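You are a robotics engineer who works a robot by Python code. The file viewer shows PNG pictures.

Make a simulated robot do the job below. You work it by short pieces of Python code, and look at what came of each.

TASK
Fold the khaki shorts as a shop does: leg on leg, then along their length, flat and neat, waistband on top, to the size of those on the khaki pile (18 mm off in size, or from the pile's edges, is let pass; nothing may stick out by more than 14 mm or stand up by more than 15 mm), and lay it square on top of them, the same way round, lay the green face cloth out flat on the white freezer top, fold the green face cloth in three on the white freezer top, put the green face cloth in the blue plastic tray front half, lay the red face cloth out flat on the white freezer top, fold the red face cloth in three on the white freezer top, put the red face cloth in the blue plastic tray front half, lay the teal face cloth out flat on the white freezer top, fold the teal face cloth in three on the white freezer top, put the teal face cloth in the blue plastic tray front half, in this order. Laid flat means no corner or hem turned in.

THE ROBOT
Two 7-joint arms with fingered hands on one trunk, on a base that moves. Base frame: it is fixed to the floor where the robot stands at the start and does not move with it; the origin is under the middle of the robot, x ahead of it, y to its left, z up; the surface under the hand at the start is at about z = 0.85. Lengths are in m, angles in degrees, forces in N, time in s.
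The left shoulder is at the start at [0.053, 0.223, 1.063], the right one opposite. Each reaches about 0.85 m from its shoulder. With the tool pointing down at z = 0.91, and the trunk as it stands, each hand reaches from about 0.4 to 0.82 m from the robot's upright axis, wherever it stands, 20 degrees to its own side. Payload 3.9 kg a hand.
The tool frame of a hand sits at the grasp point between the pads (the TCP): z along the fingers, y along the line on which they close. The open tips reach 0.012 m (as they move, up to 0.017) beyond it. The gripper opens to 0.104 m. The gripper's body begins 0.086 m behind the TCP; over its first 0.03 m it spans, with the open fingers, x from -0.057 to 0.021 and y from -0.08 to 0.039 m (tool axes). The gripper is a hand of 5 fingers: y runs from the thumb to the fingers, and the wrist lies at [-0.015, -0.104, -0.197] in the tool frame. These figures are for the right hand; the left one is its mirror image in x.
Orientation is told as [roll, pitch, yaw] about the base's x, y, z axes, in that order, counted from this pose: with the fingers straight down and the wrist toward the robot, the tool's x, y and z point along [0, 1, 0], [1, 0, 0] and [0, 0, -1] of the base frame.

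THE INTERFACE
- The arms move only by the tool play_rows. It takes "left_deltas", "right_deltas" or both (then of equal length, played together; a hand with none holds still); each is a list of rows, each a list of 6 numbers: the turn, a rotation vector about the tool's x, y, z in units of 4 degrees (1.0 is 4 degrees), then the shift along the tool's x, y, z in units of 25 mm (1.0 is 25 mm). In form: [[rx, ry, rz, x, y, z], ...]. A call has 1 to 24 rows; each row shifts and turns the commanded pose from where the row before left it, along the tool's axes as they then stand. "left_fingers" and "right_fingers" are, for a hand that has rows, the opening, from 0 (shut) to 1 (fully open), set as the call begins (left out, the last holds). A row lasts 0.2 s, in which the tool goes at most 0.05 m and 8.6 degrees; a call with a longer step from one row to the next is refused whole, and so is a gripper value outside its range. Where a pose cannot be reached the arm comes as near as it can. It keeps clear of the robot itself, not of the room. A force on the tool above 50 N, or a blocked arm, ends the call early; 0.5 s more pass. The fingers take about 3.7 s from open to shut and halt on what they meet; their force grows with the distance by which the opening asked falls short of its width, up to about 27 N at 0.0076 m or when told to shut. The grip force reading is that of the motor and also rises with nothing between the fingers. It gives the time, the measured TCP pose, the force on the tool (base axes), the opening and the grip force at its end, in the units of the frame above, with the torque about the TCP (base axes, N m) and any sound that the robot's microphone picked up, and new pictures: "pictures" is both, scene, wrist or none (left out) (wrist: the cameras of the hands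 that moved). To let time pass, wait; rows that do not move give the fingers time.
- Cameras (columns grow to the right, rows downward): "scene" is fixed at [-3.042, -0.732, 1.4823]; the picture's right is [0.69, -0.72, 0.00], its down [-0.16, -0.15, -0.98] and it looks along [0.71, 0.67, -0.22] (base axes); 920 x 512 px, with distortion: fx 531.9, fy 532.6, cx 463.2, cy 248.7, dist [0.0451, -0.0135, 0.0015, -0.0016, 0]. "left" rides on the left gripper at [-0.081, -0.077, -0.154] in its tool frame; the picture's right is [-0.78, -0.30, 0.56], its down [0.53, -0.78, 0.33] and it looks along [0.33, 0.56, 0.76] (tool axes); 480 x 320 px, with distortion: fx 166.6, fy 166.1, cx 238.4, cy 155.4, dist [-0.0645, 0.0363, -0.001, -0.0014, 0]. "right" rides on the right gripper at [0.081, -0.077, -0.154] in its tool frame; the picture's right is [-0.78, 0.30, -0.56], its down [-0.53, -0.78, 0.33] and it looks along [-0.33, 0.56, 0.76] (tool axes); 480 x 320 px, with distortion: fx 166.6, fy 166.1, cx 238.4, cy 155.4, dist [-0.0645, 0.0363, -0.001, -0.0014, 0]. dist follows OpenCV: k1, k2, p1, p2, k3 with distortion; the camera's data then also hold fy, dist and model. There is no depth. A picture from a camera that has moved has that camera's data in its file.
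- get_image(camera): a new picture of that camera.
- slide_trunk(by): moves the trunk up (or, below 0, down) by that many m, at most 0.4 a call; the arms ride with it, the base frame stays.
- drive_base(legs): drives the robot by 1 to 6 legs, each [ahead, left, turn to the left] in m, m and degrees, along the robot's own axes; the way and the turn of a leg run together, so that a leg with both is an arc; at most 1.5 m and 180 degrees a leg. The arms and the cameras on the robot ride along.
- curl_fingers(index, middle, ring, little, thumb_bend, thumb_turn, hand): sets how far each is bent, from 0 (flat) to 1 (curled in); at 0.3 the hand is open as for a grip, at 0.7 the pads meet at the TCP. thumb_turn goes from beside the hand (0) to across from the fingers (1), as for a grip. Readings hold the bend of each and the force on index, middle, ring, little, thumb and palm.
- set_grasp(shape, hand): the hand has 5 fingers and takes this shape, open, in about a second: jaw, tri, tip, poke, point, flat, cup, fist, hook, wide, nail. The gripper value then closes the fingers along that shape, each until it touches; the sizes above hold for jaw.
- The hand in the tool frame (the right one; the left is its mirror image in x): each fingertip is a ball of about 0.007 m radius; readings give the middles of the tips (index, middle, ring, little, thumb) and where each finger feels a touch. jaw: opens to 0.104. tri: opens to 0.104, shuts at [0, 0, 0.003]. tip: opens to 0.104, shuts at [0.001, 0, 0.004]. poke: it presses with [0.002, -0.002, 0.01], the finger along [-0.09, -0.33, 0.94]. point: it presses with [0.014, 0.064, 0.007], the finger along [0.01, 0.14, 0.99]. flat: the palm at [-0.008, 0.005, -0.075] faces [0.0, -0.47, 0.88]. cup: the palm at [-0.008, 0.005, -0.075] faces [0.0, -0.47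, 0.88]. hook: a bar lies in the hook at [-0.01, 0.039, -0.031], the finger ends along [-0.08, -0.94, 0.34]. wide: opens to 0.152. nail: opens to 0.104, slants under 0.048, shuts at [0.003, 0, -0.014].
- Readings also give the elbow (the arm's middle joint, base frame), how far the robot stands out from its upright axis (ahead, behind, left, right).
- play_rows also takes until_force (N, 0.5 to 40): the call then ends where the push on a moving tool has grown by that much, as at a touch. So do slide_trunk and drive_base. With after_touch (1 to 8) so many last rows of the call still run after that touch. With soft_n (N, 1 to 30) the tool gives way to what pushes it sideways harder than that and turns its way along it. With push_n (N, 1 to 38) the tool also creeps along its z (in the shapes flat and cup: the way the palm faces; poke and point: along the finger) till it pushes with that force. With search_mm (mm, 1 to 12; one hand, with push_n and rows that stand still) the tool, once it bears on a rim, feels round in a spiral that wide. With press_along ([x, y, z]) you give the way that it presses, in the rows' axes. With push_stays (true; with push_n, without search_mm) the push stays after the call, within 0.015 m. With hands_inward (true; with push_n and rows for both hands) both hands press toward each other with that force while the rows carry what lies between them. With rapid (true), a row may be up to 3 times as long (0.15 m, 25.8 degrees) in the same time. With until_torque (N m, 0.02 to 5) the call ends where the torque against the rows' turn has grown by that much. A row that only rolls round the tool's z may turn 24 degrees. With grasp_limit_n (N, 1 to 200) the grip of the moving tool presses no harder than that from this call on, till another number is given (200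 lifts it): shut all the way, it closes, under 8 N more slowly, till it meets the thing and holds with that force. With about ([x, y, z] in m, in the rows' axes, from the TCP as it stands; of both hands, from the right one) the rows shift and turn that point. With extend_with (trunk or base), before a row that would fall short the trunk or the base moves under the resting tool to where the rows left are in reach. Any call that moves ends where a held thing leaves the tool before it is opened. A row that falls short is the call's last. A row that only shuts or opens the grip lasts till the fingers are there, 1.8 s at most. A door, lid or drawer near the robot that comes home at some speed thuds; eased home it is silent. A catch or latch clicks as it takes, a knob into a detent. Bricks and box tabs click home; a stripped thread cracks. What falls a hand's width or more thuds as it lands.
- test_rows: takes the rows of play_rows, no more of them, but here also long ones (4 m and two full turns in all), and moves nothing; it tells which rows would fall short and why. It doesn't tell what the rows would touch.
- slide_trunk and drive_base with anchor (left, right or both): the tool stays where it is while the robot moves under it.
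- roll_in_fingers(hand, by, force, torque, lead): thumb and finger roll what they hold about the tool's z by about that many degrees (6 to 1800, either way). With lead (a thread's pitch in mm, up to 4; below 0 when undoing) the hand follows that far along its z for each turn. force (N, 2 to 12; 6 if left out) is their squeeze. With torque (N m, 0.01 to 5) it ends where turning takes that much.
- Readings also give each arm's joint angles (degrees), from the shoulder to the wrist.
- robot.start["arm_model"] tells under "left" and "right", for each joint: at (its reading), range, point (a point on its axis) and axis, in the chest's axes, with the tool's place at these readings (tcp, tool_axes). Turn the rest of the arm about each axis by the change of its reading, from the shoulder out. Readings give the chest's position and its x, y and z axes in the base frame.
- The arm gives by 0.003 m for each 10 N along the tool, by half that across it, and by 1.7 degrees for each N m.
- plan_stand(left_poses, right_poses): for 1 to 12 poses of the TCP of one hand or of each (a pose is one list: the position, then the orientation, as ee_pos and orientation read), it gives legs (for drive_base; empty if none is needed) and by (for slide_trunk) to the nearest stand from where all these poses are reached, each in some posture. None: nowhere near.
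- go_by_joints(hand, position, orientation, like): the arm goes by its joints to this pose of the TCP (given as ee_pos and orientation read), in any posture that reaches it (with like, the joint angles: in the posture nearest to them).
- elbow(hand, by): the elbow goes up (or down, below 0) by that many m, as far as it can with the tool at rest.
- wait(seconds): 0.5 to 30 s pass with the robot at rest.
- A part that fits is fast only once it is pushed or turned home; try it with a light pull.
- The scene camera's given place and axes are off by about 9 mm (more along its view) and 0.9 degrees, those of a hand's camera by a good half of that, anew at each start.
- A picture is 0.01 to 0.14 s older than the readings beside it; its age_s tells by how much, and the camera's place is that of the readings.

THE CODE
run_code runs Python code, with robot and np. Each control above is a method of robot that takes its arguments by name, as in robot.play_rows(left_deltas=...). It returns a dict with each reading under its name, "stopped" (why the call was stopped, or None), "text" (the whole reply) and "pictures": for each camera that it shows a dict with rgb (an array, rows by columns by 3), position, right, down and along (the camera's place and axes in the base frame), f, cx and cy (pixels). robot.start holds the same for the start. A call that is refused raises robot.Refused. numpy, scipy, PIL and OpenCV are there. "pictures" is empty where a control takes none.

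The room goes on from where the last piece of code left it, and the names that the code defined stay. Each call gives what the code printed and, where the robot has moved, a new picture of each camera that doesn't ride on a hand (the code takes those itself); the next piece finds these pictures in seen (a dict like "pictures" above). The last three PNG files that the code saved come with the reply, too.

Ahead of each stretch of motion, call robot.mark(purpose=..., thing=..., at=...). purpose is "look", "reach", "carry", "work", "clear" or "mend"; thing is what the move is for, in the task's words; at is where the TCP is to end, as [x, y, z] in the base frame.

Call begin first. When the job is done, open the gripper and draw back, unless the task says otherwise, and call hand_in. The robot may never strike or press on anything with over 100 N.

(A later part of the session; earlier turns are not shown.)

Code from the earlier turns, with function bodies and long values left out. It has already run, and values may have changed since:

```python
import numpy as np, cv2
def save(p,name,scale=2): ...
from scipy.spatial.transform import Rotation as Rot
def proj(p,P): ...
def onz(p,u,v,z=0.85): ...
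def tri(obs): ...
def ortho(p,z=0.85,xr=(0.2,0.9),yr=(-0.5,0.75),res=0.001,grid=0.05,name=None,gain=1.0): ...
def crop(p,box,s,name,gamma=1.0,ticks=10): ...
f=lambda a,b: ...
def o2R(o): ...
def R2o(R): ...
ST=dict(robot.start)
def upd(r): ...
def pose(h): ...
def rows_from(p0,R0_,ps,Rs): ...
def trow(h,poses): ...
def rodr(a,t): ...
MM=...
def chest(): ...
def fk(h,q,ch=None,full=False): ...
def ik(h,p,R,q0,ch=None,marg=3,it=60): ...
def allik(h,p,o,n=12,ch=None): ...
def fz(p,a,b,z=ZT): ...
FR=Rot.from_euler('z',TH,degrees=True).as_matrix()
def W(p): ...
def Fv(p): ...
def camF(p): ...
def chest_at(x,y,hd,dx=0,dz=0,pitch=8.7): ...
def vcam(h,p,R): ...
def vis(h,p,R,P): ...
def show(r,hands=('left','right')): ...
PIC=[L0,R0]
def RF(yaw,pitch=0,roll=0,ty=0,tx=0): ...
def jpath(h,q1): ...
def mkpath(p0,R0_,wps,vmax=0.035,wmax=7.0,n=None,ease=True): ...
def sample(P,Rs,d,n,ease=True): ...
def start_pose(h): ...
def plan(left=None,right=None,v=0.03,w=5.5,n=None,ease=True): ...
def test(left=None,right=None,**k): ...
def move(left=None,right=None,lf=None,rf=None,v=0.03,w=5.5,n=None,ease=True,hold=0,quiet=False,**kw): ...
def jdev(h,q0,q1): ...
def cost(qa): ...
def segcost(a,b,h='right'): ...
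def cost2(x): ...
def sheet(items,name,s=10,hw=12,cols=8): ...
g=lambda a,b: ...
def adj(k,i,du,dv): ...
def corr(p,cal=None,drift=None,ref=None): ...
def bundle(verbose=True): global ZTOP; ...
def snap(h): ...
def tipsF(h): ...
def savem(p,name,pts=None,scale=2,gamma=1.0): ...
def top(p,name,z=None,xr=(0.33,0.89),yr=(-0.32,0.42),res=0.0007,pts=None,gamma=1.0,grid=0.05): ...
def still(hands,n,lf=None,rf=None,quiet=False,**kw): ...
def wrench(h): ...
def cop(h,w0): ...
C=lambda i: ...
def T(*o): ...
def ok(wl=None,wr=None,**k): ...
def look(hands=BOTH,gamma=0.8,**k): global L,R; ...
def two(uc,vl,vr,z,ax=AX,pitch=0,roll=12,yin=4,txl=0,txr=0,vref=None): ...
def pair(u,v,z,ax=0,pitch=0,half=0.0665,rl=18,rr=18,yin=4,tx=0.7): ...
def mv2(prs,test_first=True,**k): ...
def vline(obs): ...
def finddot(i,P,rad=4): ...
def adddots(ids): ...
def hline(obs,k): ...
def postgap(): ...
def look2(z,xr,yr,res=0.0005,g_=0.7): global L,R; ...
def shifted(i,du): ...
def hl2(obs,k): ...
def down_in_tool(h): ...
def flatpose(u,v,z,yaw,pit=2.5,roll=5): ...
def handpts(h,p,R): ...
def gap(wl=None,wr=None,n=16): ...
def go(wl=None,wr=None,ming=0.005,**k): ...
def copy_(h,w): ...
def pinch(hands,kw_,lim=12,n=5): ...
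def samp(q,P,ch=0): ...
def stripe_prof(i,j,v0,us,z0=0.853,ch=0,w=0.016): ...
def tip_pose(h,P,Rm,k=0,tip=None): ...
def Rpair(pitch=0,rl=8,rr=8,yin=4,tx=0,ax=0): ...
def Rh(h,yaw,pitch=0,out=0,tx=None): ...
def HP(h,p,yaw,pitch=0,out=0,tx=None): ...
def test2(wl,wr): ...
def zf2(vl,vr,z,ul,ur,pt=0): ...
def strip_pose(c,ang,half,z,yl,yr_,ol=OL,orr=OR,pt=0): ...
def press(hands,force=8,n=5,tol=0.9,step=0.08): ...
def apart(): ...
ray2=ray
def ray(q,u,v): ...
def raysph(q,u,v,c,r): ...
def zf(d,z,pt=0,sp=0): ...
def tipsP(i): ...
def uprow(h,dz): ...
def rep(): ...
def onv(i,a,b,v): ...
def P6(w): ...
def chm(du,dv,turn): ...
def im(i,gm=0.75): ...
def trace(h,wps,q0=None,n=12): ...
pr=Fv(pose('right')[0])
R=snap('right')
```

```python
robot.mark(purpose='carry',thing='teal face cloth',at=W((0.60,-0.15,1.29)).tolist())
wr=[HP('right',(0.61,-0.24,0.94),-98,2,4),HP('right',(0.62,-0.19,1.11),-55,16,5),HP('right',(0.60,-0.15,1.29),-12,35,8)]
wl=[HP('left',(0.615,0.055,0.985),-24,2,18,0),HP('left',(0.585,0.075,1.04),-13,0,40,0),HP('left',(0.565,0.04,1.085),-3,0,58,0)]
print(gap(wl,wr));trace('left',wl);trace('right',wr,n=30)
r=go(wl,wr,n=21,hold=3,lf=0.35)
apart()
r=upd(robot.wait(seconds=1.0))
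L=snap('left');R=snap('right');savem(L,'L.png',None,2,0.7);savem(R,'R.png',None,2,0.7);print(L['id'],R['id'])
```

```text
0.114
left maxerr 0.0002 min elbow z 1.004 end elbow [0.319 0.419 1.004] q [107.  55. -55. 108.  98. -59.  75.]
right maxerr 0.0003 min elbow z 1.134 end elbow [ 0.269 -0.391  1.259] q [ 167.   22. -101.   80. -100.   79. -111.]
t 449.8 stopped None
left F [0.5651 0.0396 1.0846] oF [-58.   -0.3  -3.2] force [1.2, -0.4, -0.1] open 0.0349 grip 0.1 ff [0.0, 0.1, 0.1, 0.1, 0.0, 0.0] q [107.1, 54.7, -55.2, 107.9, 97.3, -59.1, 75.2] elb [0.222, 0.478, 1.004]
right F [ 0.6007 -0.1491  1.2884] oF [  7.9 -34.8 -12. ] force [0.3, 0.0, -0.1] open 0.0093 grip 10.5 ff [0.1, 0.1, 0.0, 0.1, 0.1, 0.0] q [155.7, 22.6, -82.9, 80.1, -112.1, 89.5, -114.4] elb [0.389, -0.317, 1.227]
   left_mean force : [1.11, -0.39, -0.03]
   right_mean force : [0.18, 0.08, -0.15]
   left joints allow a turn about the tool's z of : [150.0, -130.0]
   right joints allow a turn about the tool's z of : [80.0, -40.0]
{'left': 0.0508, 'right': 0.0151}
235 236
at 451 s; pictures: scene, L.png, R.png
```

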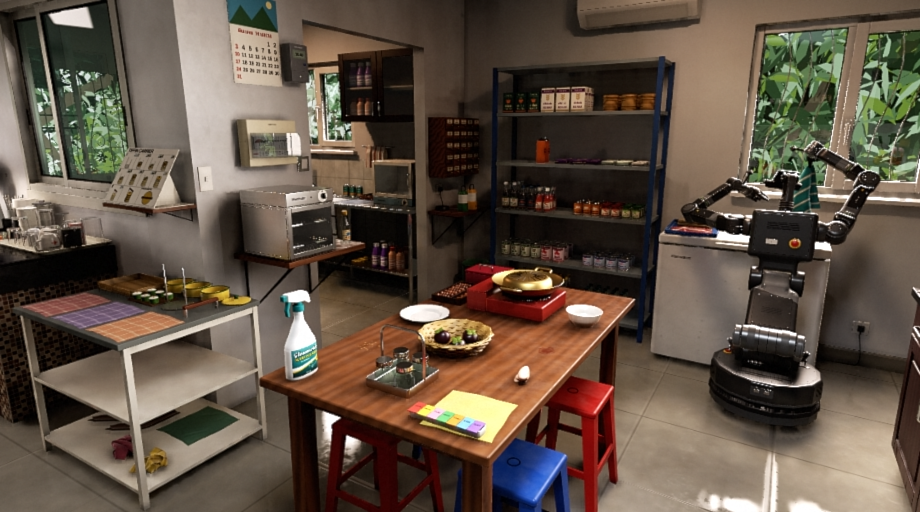

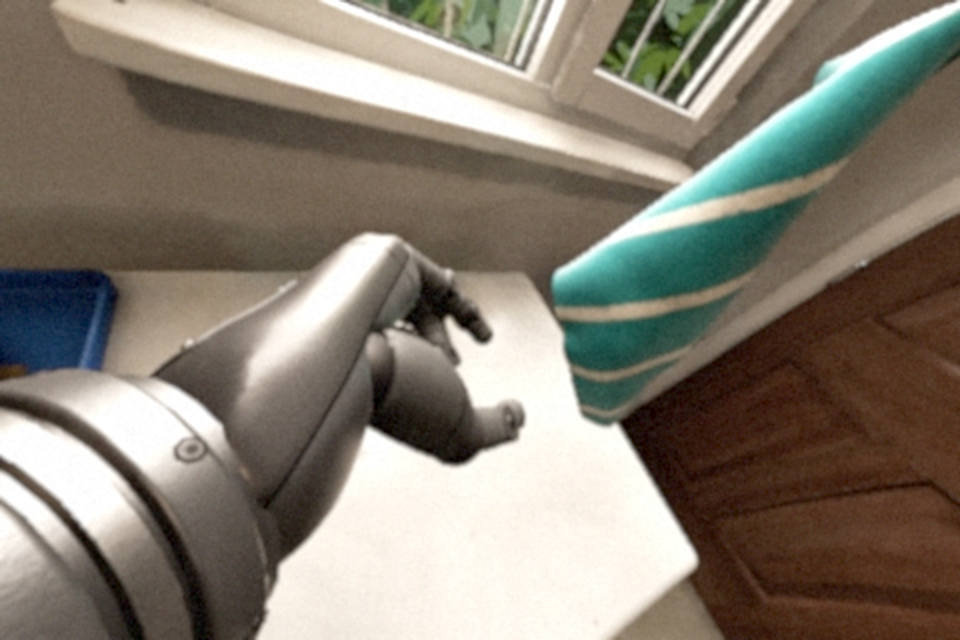

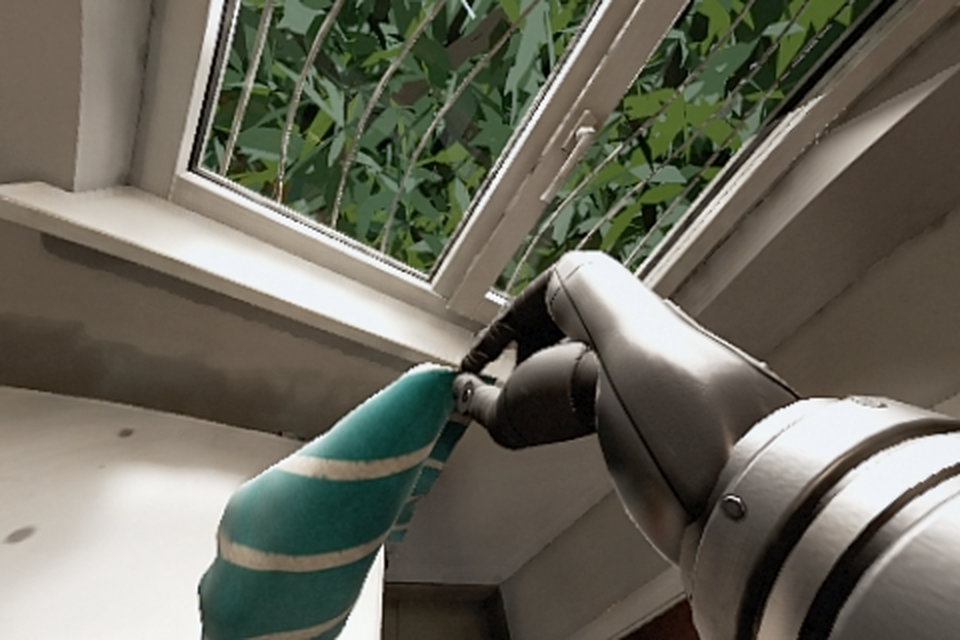

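```python
sc=robot.get_image(camera='scene')['pictures']['scene']
crop(sc,(770,135,850,225),10,'a.png',0.55,ticks=10)
crop(L,(260,0,480,220),4,'b.png',0.6,ticks=10)
crop(R,(85,165,260,320),6,'c.png',0.5,ticks=10)
T((235,*g(555,277)),(236,*g(226,505)))
T((235,*g(558,313)),(236,*g(219,545)))
T((235,*g(850,160)),(236,*g(436,445)))
T((235,*g(757,270)),(236,*g(385,535)))
```

```text
[ 0.6352 -0.0605  1.0767] [(1.1, 2.9), (0.7, -3.7)]
[ 0.6178 -0.0691  1.0523] [(0.8, 2.0), (0.8, -2.9)]
[ 0.5931 -0.1589  1.2307] [(-0.6, -3.1), (0.1, 3.1)]
[ 0.5741 -0.1582  1.1584] [(-0.9, -2.1), (-0.2, 2.9)]
at 454 s; pictures: a.png, b.png, c.png
```

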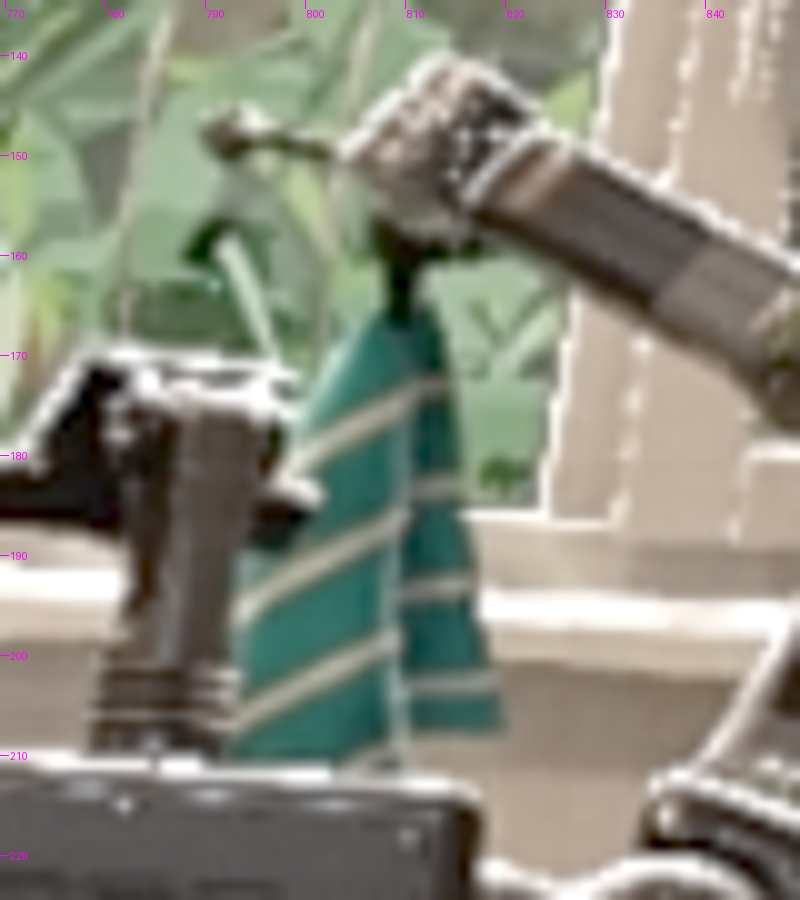

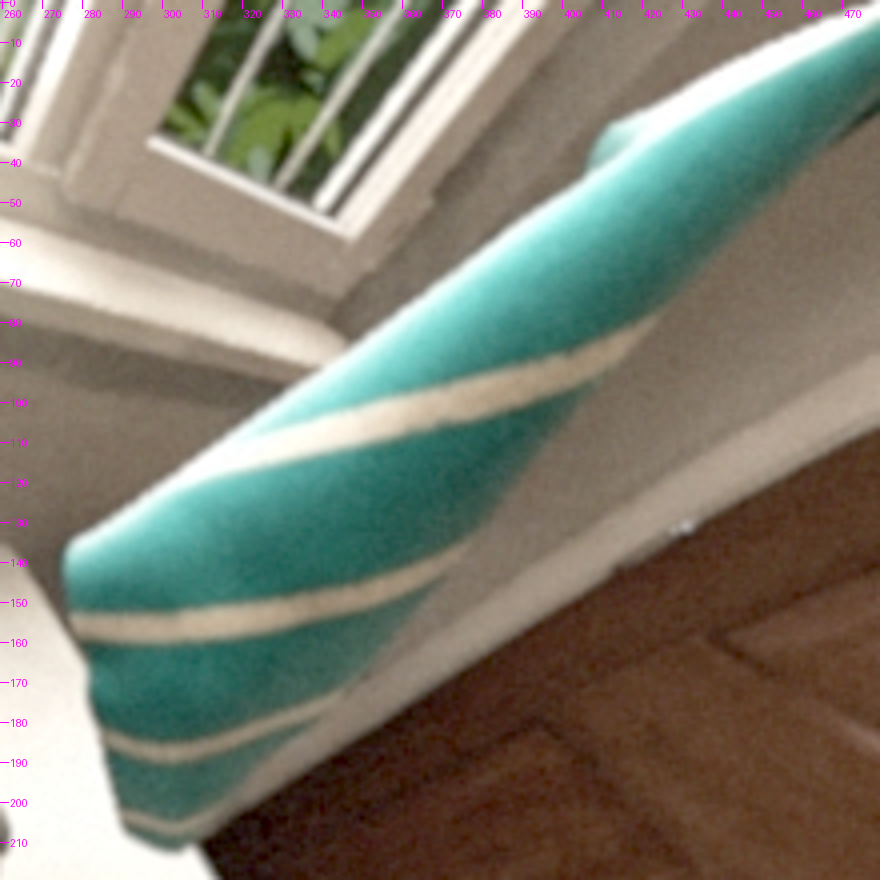

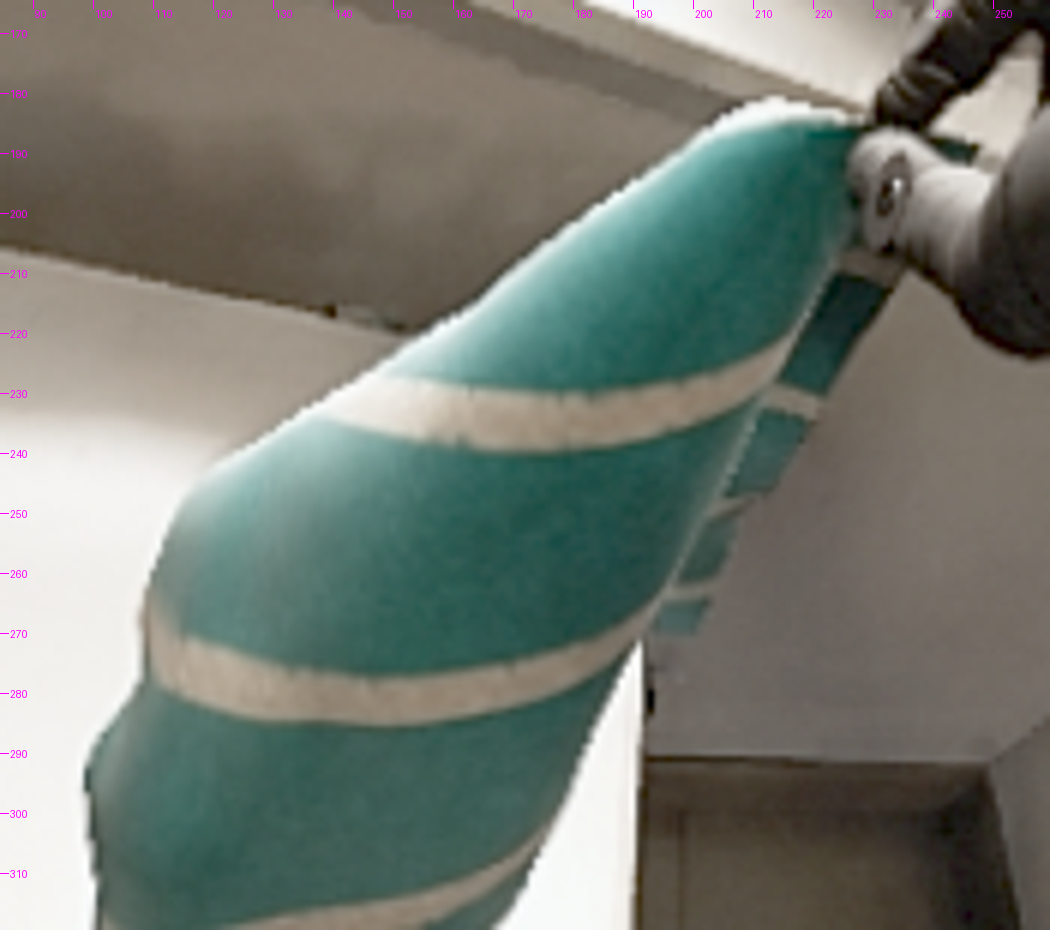

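```python
from scipy.optimize import minimize
q0=np.array(ST['right_joint angles'],float);lo=MM['right']['rng'][:,0]+8;hi=MM['right']['rng'][:,1]-8;lo[5]=15;hi[5]=108
def FKF(h,q):
    a,A,pts,axs=fk(h,q,None,True);return Fv(a),FR.T@A,pts@FR
for tgt in ((0.60,-0.15,1.29),(0.60,-0.25,1.29),(0.68,-0.2,1.29),(0.55,-0.1,1.29)):
  for az in (0,-30,-60):
    def c(q):
        a,A,pts=FKF('right',q);x=A[:,0];z=A[:,2]
        return 1e3*np.sum((a-tgt)**2)+(1+x[2])+0.5*(1-(z[0]*np.cos(np.radians(az))+z[1]*np.sin(np.radians(az)))/max(np.hypot(z[0],z[1]),1e-3))+1e-6*np.sum((q-q0)**2)
    o=minimize(lambda y:c(y*50),q0/50,bounds=list(zip(lo/50,hi/50)),method='L-BFGS-B');q=o.x*50;a,A,pts=FKF('right',q)
    print(tgt,az,np.round(q),'x',np.round(A[:,0],2),'z',np.round(A[:,2],2),'elb',np.round(pts[3],2),'wr',np.round(pts[5],2))
```

```text
(0.6, -0.15, 1.29) 0 [ 162.   47. -110.  110. -155.   18. -164.] x [ 0.17  0.21 -0.96] z [0.98 0.07 0.19] elb [ 0.25 -0.52  1.18] wr [ 0.42 -0.27  1.25]
(0.6, -0.15, 1.29) -30 [ 162.   30. -103.  109. -144.   67. -164.] x [ 0.23  0.23 -0.95] z [ 0.87 -0.49  0.09] elb [ 0.28 -0.43  1.23] wr [ 0.38 -0.14  1.25]
(0.6, -0.15, 1.29) -60 [ 162.   10. -106.   90. -136.   94. -164.] x [ 0.28  0.19 -0.94] z [ 0.54 -0.84 -0.  ] elb [ 0.3  -0.32  1.26] wr [ 0.41 -0.04  1.27]
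(0.6, -0.25, 1.29) 0 [ 162.   61. -111.  112. -156.   15. -164.] x [ 0.18  0.33 -0.93] z [ 0.98 -0.02  0.19] elb [ 0.22 -0.56  1.13] wr [ 0.41 -0.35  1.23]
(0.6, -0.25, 1.29) -30 [ 162.   46. -106.  116. -152.   62. -164.] x [ 0.3   0.27 -0.92] z [ 0.85 -0.51  0.13] elb [ 0.26 -0.51  1.18] wr [ 0.38 -0.24  1.24]
(0.6, -0.25, 1.29) -60 [ 162.   23. -107.   99. -141.   95. -164.] x [ 0.33  0.2  -0.92] z [ 0.47 -0.88 -0.02] elb [ 0.29 -0.4   1.24] wr [ 0.42 -0.12  1.27]
(0.68, -0.2, 1.29) 0 [ 162.   43. -118.   97. -156.   15. -164.] x [ 0.17  0.16 -0.97] z [ 0.98 -0.09  0.16] elb [ 0.27 -0.5   1.19] wr [ 0.48 -0.29  1.25]
(0.68, -0.2, 1.29) -30 [ 162.   31. -116.   98. -150.   50. -164.] x [ 0.23  0.16 -0.96] z [ 0.87 -0.48  0.13] elb [ 0.28 -0.44  1.22] wr [ 0.46 -0.2   1.25]
(0.68, -0.2, 1.29) -60 [ 162.   10. -120.   81. -136.   78. -164.] x [ 0.28  0.11 -0.95] z [ 0.52 -0.85  0.05] elb [ 0.31 -0.33  1.25] wr [ 0.49 -0.09  1.26]
(0.55, -0.1, 1.29) 0 [ 157.   41.  -97.  119. -154.   43. -164.] x [ 0.23  0.24 -0.94] z [ 0.97 -0.04  0.22] elb [ 0.28 -0.49  1.19] wr [ 0.36 -0.2   1.23]
(0.55, -0.1, 1.29) -30 [ 162.   23.  -95.  110. -139.   78. -164.] x [ 0.2   0.25 -0.95] z [ 0.88 -0.48  0.05] elb [ 0.29 -0.4   1.24] wr [ 0.33 -0.1   1.26]
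(0.55, -0.1, 1.29) -60 [ 162.    5.  -97.   91. -134.  102. -164.] x [ 0.27  0.23 -0.94] z [ 0.57 -0.82 -0.04] elb [ 0.3  -0.29  1.26] wr [0.35 0.   1.27]
at 454 s; pictures: none, as the robot has not moved
```

```python
def Rxz(x,z):
    x=np.array(x,float);x/=np.linalg.norm(x);z=np.array(z,float);z-=x*(x@z);z/=np.linalg.norm(z)
    return FR@np.c_[x,np.cross(z,x),z]
for x,z in (((0.23,0.30,-0.92),(0.88,-0.46,0.07)),((0.2,0.42,-0.88),(0.9,-0.42,0.0)),((0.15,0.5,-0.85),(0.9,-0.42,-0.1))):
    w=[(W((0.63,-0.16,1.295)),Rxz(x,z))]
    print(ok(None,w),gap(None,w));trace('right',w)
```

```text
True 0.127
right maxerr 0.0003 min elbow z 1.221 end elbow [ 0.292 -0.437  1.221] q [ 160.   31. -105.  105. -148.   62. -160.]
True 0.131
right maxerr 0.0002 min elbow z 1.214 end elbow [ 0.295 -0.443  1.214] q [ 159.   32. -103.  105. -148.   61. -155.]
True 0.132
right maxerr 0.0003 min elbow z 1.216 end elbow [ 0.297 -0.439  1.216] q [ 158.   31. -100.  103. -144.   63. -153.]
at 454 s; pictures: scene
```

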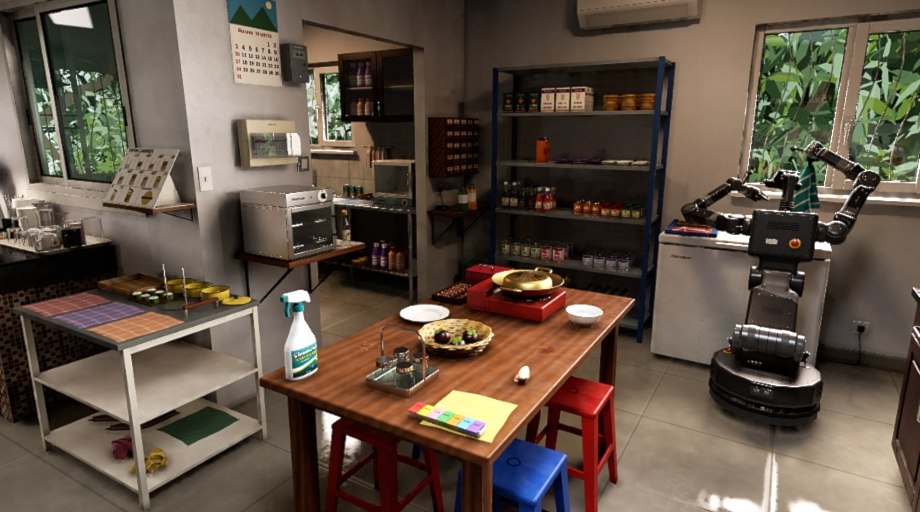

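```python
robot.mark(purpose='work',thing='teal face cloth',at=W((0.63,-0.16,1.295)).tolist())
wr=[(W((0.63,-0.16,1.295)),Rxz((0.23,0.30,-0.92),(0.88,-0.46,0.07)))]
wl=[HP('left',(0.57,0.025,1.085),14,0,66,0)]
print(gap(wl,wr));trace('left',wl)
r=go(wl,wr,n=15,hold=3)
apart()
```

```text
0.117
left maxerr 0.0003 min elbow z 1.003 end elbow [0.314 0.423 1.005] q [108.  56. -58. 121.  72. -57. 111.]
t 458.4 stopped None
left F [0.5698 0.0248 1.0853] oF [-66.    0.2  13.9] force [1.5, -0.5, 0.2] open 0.0349 grip 0.1 ff [0.0, 0.0, 0.1, 0.0, 0.0, 0.1] q [107.2, 55.6, -57.8, 120.6, 71.4, -57.3, 110.7] elb [0.217, 0.48, 1.005]
right F [ 0.6304 -0.1601  1.2943] oF [-94.  -21.9  64.1] force [0.4, 0.2, -0.8] open 0.0093 grip 9.9 ff [0.0, 0.1, 0.1, 0.1, 0.0, 0.0] q [156.9, 31.8, -101.2, 105.0, -148.6, 62.6, -162.8] elb [0.386, -0.367, 1.212]
   left_mean force : [1.47, -0.5, 0.18]
   right_mean force : [0.16, 0.39, -0.44]
   left joints allow a turn about the tool's z of : [40.0, -130.0]
   right joints allow a turn about the tool's z of : [20.0, -10.0]
{'left': 0.0508, 'right': 0.0155}
at 458 s; pictures: scene
```

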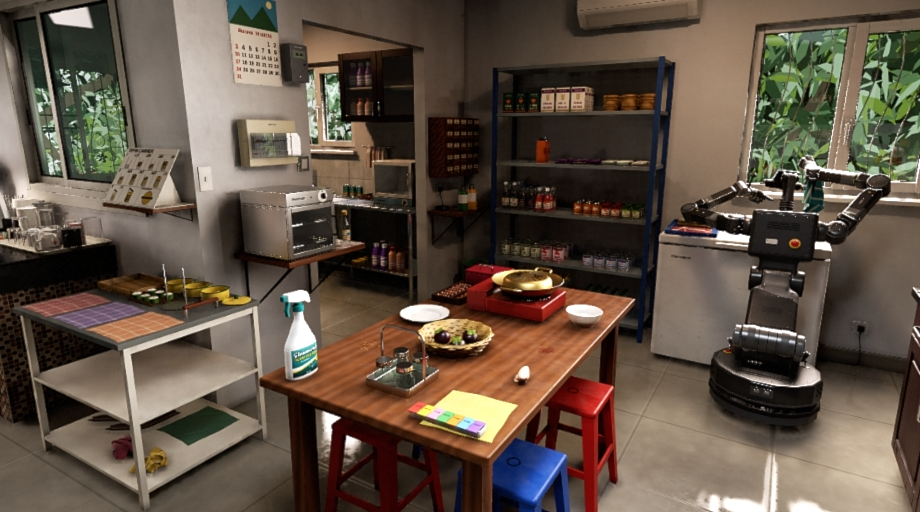

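```python
L=snap('left');R=snap('right');savem(L,'L.png',None,2,0.7);savem(R,'R.png',None,2,0.7);print(L['id'],R['id'])
sc=robot.get_image(camera='scene')['pictures']['scene']
crop(sc,(770,135,850,225),8,'a.png',0.55,ticks=10)
```

```text
237 238
at 459 s; pictures: L.png, R.png, a.png
```

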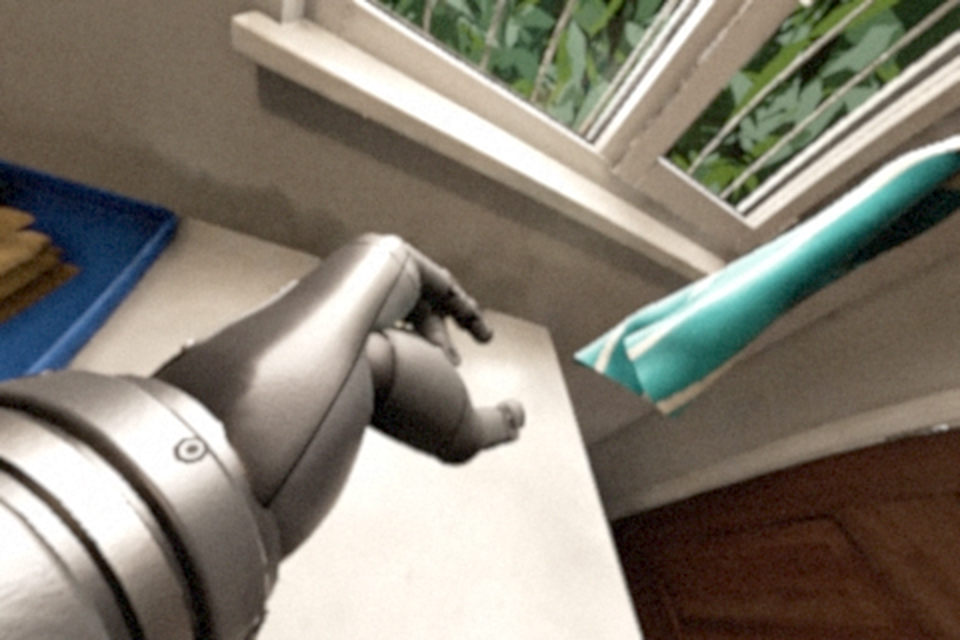

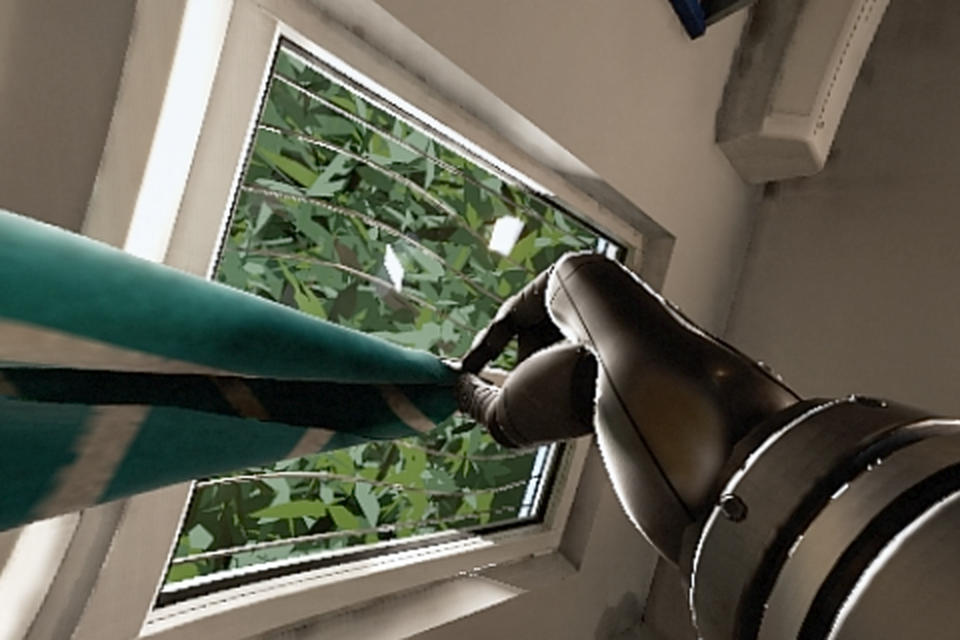

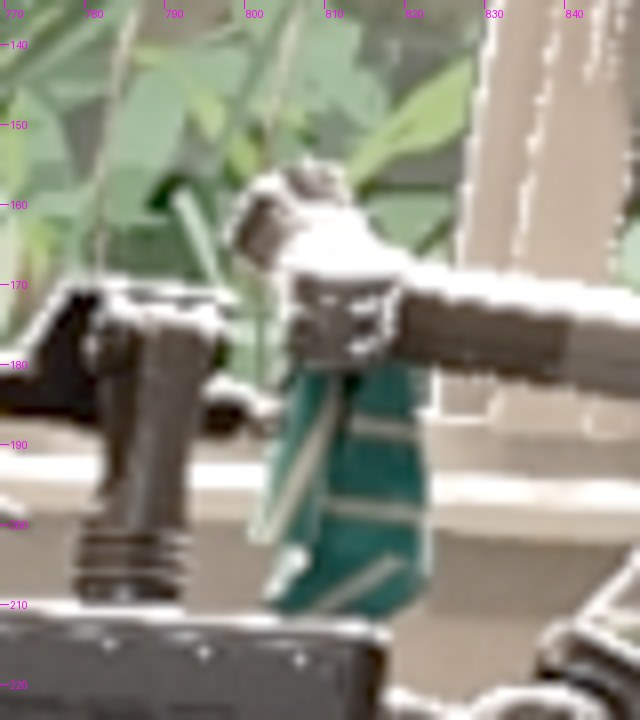

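```python
L=snap('left');print(L['id'])
crop(L,(275,120,385,220),9,'a.png',1.0,ticks=5)
crop(L,(280,55,480,220),5,'b.png',0.9,ticks=10)
pc=Fv(pose('right')[0]);print(pc)
for nm,uv in (('tip',(287.5,177.5)),('mid',(313,168)),('low',(332,207))):
    o,d=ray2(C(L['id']),*uv);print(nm,np.round(o,3),np.round(d,3))
    for rad in (0.215,0.24,0.27,0.335):
        b=d@(o-pc);c=(o-pc)@(o-pc)-rad**2
        if b*b>c: print('  ',rad,np.round(o+d*(-b-np.sqrt(b*b-c)),3),np.round(o+d*(-b+np.sqrt(b*b-c)),3))
```

```text
239
[ 0.6304 -0.1601  1.2943]
tip [0.469 0.112 1.214] [ 0.524 -0.663 -0.534]
   0.24 [ 0.574 -0.021  1.107] [ 0.597 -0.05   1.084]
   0.27 [0.52  0.048 1.162] [ 0.651 -0.119  1.028]
   0.335 [0.462 0.12  1.221] [ 0.709 -0.191  0.97 ]
mid [0.469 0.112 1.214] [ 0.527 -0.745 -0.409]
   0.215 [ 0.568 -0.027  1.137] [ 0.639 -0.128  1.082]
   0.24 [0.537 0.016 1.161] [ 0.67  -0.172  1.058]
   0.27 [0.51  0.054 1.182] [ 0.697 -0.209  1.037]
   0.335 [0.463 0.12  1.218] [ 0.743 -0.276  1.001]
low [0.469 0.112 1.214] [ 0.329 -0.828 -0.454]
   0.24 [ 0.516 -0.007  1.149] [ 0.581 -0.17   1.06 ]
   0.27 [0.497 0.042 1.176] [ 0.6   -0.219  1.033]
   0.335 [0.465 0.121 1.219] [ 0.632 -0.299  0.989]
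at 459 s; pictures: a.png, b.png
```

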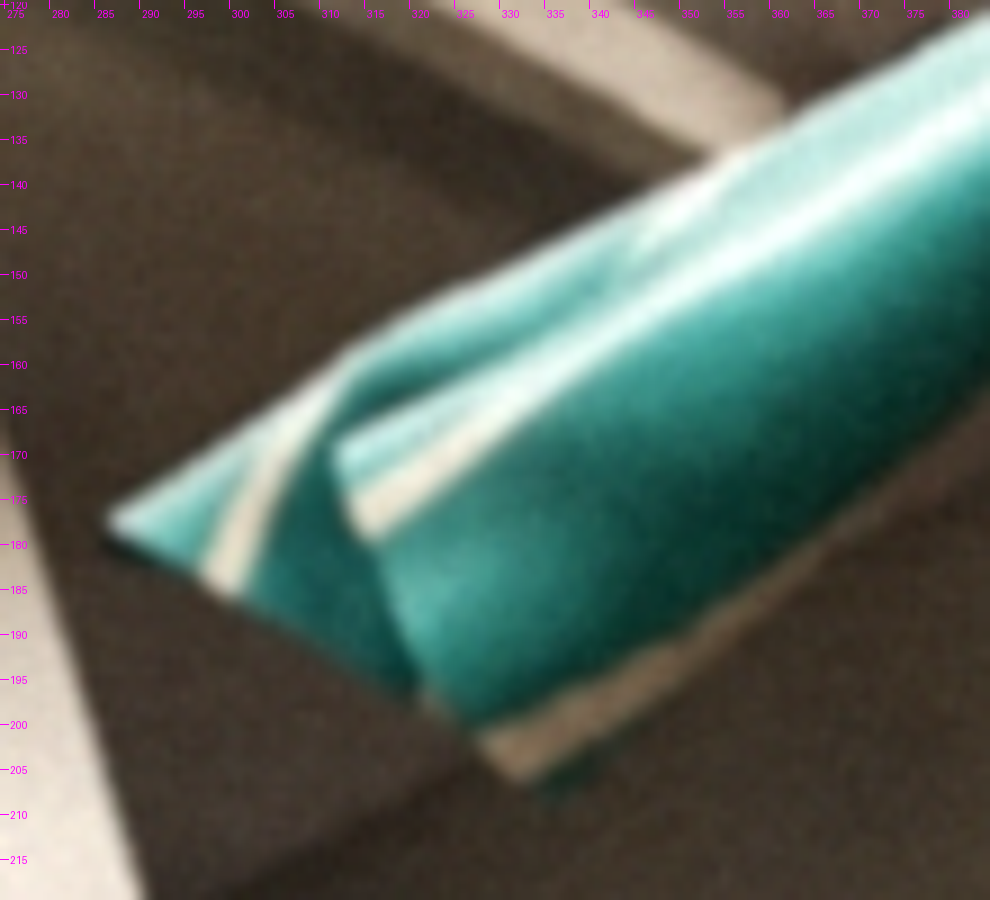

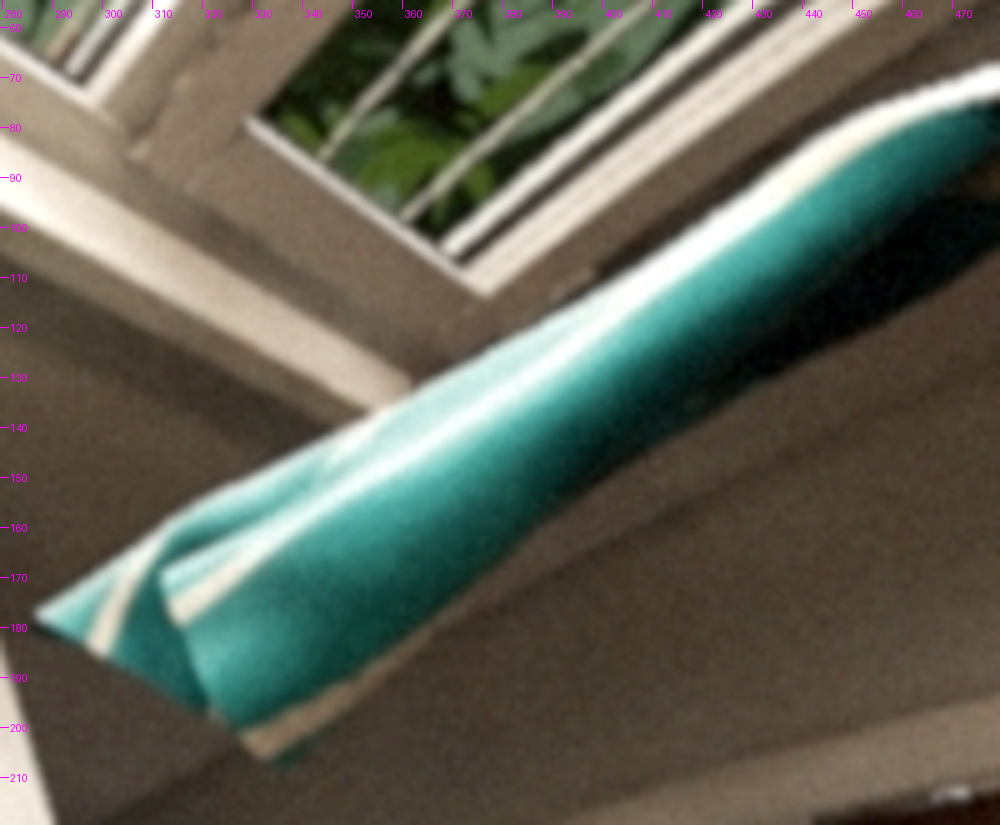

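```python
def onsph(i,uv,rad,pc=None):
    pc=Fv(pose('right')[0]) if pc is None else pc
    o,d=ray2(C(i),*uv);b=d@(o-pc);c=(o-pc)@(o-pc)-rad**2;return o+d*(-b+np.sqrt(b*b-c))
S1=onsph(239,(315,179),0.22);S2=onsph(239,(330,204.5),0.228);D0=onsph(239,(311.3,169.5),0.22);print(S1,S2,D0,np.linalg.norm(S1-S2))
Rr=pose('right')[1]
for rot,p in ((20,(0.58,-0.09,1.295)),(30,(0.58,-0.07,1.295)),(30,(0.56,-0.04,1.295)),(40,(0.56,-0.02,1.295))):
    Rz=Rot.from_euler('z',rot,degrees=True).as_matrix()
    wr=[(W(p),Rz@Rr)];print(rot,p,ok(None,wr));trace('right',wr)
    tg=np.array(p)+Rz@(S1-pc)+[0,0,0.015]
    for yaw in (-35,-50):
        wl=[HP('left',tg,yaw,0,62,0)];print('   ',yaw,np.round(tg,3),ok(wl,None),gap(wl,wr));trace('left',wl)
```

```text
[ 0.6179 -0.1267  1.0772] [ 0.5742 -0.1411  1.0741] [ 0.64   -0.13    1.0766] 0.04609474241639833
20 (0.58, -0.09, 1.295) True
right maxerr 0.0002 min elbow z 1.204 end elbow [ 0.298 -0.455  1.204] q [ 156.   34.  -95.  111. -147.   49. -160.]
    -35 [ 0.557 -0.063  1.093] True 0.093
left maxerr 0.0 min elbow z 0.99 end elbow [0.405 0.319 0.991] q [103.  32. -52.  85. 119. -67.  43.]
    -50 [ 0.557 -0.063  1.093] True 0.095
left maxerr 0.0001 min elbow z 0.986 end elbow [0.425 0.276 0.999] q [105.  23. -50.  69. 128. -81.  27.]
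30 (0.58, -0.07, 1.295) True
right maxerr 0.0003 min elbow z 1.189 end elbow [ 0.306 -0.464  1.189] q [ 153.   36.  -93.  109. -148.   37. -160.]
    -35 [ 0.552 -0.047  1.093] True 0.094
left maxerr 0.0 min elbow z 0.989 end elbow [0.399 0.331 0.99 ] q [103.  34. -51.  86. 120. -68.  43.]
    -50 [ 0.552 -0.047  1.093] True 0.097
left maxerr 0.0001 min elbow z 0.985 end elbow [0.42  0.288 0.996] q [104.  26. -50.  70. 128. -82.  27.]
30 (0.56, -0.04, 1.295) True
right maxerr 0.0003 min elbow z 1.203 end elbow [ 0.31  -0.443  1.203] q [ 154.   32.  -92.  110. -148.   43. -158.]
    -35 [ 0.532 -0.017  1.093] True 0.094
left maxerr 0.0 min elbow z 0.985 end elbow [0.38  0.357 0.985] q [102.  40. -49.  91. 123. -69.  43.]
    -50 [ 0.532 -0.017  1.093] True 0.097
left maxerr 0.0001 min elbow z 0.982 end elbow [0.406 0.317 0.989] q [103.  31. -49.  76. 131. -82.  29.]
40 (0.56, -0.02, 1.295) True
right maxerr 0.0002 min elbow z 1.187 end elbow [ 0.321 -0.449  1.187] q [ 150.   33.  -90.  108. -150.   30. -158.]
    -35 [ 0.529 -0.002  1.093] True 0.096
left maxerr 0.0 min elbow z 0.984 end elbow [0.373 0.367 0.984] q [101.  42. -49.  91. 124. -70.  42.]
    -50 [ 0.529 -0.002  1.093] True 0.098
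left maxerr 0.0001 min elbow z 0.981 end elbow [0.4   0.327 0.988] q [102.  33. -48.  77. 132. -83.  28.]
at 459 s; pictures: scene
```

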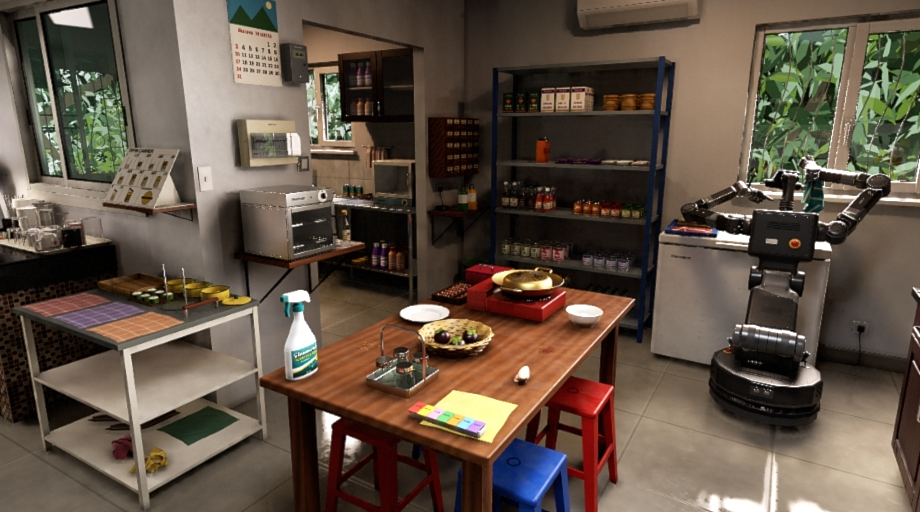

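```python
Rz=Rot.from_euler('z',45,degrees=True).as_matrix()
wr=[(W((0.59,-0.08,1.305)),Rz@Rr)]
wl=[HP('left',(0.595,0.035,1.105),-12,0,64,0),HP('left',(0.607,0.008,1.118),-35,0,62,0)]
print(ok(None,wr),gap(wl,wr));trace('right',wr);trace('left',wl)
robot.mark(purpose='reach',thing='teal face cloth',at=W((0.558,-0.065,1.10)).tolist())
r=go(wl,wr,n=13,hold=4,lf=0.4)
```

```text
True 0.154
right maxerr 0.0003 min elbow z 1.171 end elbow [ 0.299 -0.49   1.171] q [ 151.   42.  -96.  103. -141.   11. -166.]
left maxerr 0.0 min elbow z 0.996 end elbow [0.405 0.316 1.014] q [108.  31. -50.  65. 123. -80.  31.]
t 463.4 stopped None
left F [0.6075 0.0078 1.1177] oF [-62.   -0.2 -34.8] force [0.9, -0.1, -0.4] open 0.0406 grip 0.1 ff [0.0, 0.0, 0.1, 0.0, 0.1, 0.0] q [107.6, 30.8, -48.5, 66.0, 122.2, -79.9, 32.0] elb [0.328, 0.396, 1.012]
right F [ 0.5892 -0.0799  1.3055] oF [-93.9 -21.6 109.1] force [-0.1, 0.2, -0.8] open 0.0093 grip 10.9 ff [0.1, 0.0, 0.1, 0.0, 0.0, 0.0] q [152.3, 42.0, -96.7, 102.5, -138.8, 10.8, -168.6] elb [0.392, -0.415, 1.173]
   left_mean force : [0.98, -0.1, -0.31]
   right_mean force : [-0.07, 0.35, -0.8]
   left joints allow a turn about the tool's z of : [80.0, -80.0]
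   right joints allow a turn about the tool's z of : [30.0, -10.0]
at 463 s; pictures: scene
```

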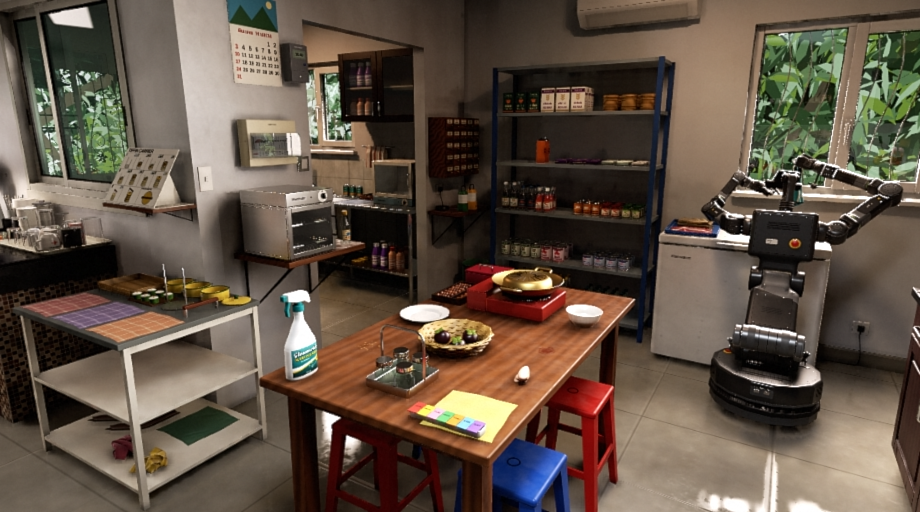

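```python
L=snap('left');R=snap('right');savem(L,'L.png',None,2,0.7);savem(R,'R.png',None,2,0.6);print(L['id'],R['id'])
crop(L,(220,110,400,260),6,'a.png',0.8,ticks=10)
```

```text
240 241
at 464 s; pictures: L.png, R.png, a.png
```

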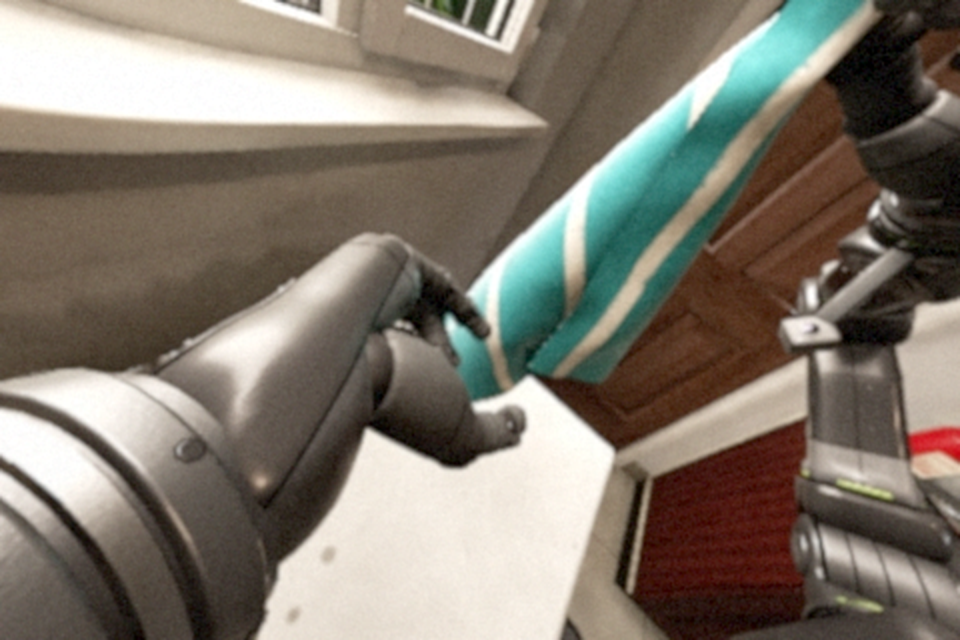

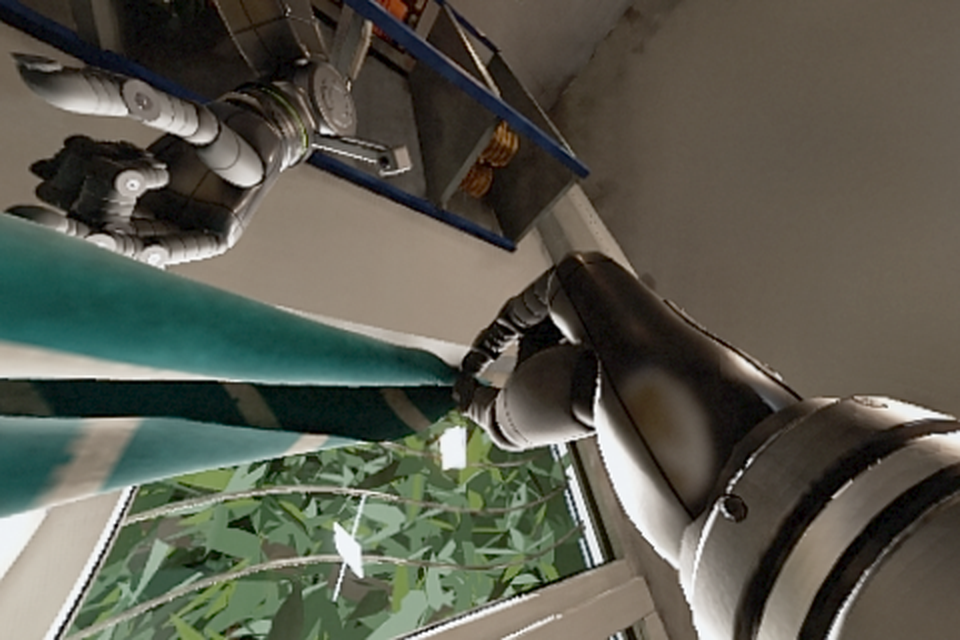

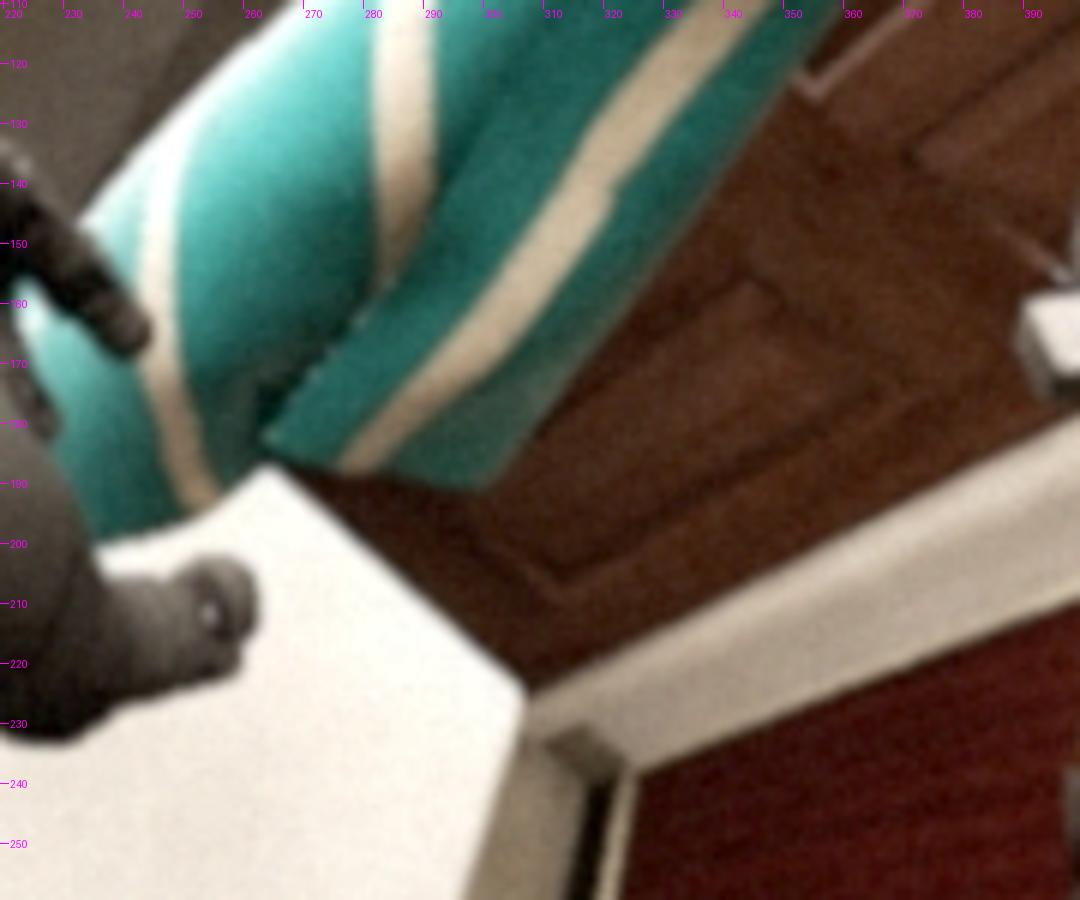

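```python
def carried(i,j0,j1):
    "camera i moved as the right hand moved from picture j0 to j1"
    p0,R0_=PIC[j0]['pose'];p1,R1_=PIC[j1]['pose'];M=FR.T@R1_@R0_.T@FR;c=C(i)
    c['position']=M@(c['position']-Fv(p0))+Fv(p1)
    for k in('right','down','along'):c[k]=M@c[k]
    return c
c0=carried(239,238,241)
pc=Fv(pose('right')[0])
for nm,a,b in (('stripe',(315.5,179.5),(278,188.5)),('corner',(311,169.5),(263.5,182.5))):
    X,e=tri([(c0,*a),(C(240),*b)]);print(nm,np.round(X,4),e,round(np.linalg.norm(X-pc),4),np.round(onsph(240,b,0.22),4))
print(np.round(onsph(240,(300,191),0.225),4))
# the stripe higher up and the edge higher up
for uv,rad in (((302,164),0.19),((285,158),0.19)):print(uv,np.round(onsph(240,uv,rad),4))
print(np.round(tipsF('left'),3))
```

```text
stripe [ 0.5664 -0.0684  1.0817] [array([-1.3, -0. ]), array([ 0.7, -1.2])] 0.2252 [ 0.5674 -0.0583  1.0876]
corner [ 0.5888 -0.055   1.0804] [array([-0.1,  0. ]), array([ 0.1, -0.1])] 0.2264 [ 0.5893 -0.0465  1.0881]
[ 0.5362 -0.0902  1.0871]
(302, 164) [ 0.5634 -0.1036  1.1188]
(285, 158) [ 0.5893 -0.0895  1.1157]
[[ 0.629 -0.011  1.116]
 [ 0.63   0.047  1.132]
 [ 0.635  0.063  1.121]
 [ 0.642  0.071  1.114]
 [ 0.582  0.022  1.116]]
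at 464 s; pictures: none, as the robot has not moved
```

```python
for nm,a,b in (('s4 end',(322,197.5),(254,195)),('s4 fold',(349,141),(250,123))):
    X,e=tri([(c0,*a),(C(240),*b)]);print(nm,np.round(X,4),e,round(np.linalg.norm(X-pc),4))
# stripe 4 is 0.174 from the pinch along the long edge; radius follows the distance along it
for uv in ((254,195),(247,172),(246,150),(250,125)):
    print(uv,[np.round(onsph(240,uv,r_),3).tolist() for r_ in (0.24,0.26,0.28)])
for uv in ((284,155),(287,130),(290,100)):
    print(uv,[np.round(onsph(240,uv,r_),3).tolist() for r_ in (0.18,0.2,0.22)])
```

```text
s4 end [ 0.5864 -0.0926  1.0391] [array([-13. ,  -2.3]), array([  7.7, -10.7])] 0.2668
s4 fold [ 0.6581 -0.0656  1.1434] [array([-3.1,  0.7]), array([ 2.3, -3.4])] 0.1767
(254, 195) [[0.587, -0.032, 1.07], [0.586, -0.054, 1.047], [0.584, -0.073, 1.026]]
(247, 172) [[0.619, -0.06, 1.068], [0.621, -0.082, 1.047], [0.622, -0.102, 1.028]]
(246, 150) [[0.647, -0.095, 1.073], [0.652, -0.117, 1.056], [0.656, -0.137, 1.04]]
(250, 125) [[0.678, -0.139, 1.09], [0.684, -0.161, 1.077], [0.69, -0.182, 1.065]]
(284, 155) [[0.594, -0.078, 1.126], [0.593, -0.108, 1.108], [0.592, -0.133, 1.092]]
(287, 130) [[0.616, -0.129, 1.135], [0.618, -0.156, 1.123], [0.619, -0.18, 1.112]]
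(290, 100) [[0.649, -0.172, 1.163], [0.652, -0.196, 1.156], [0.656, -0.219, 1.149]]
at 464 s; pictures: none, as the robot has not moved
```

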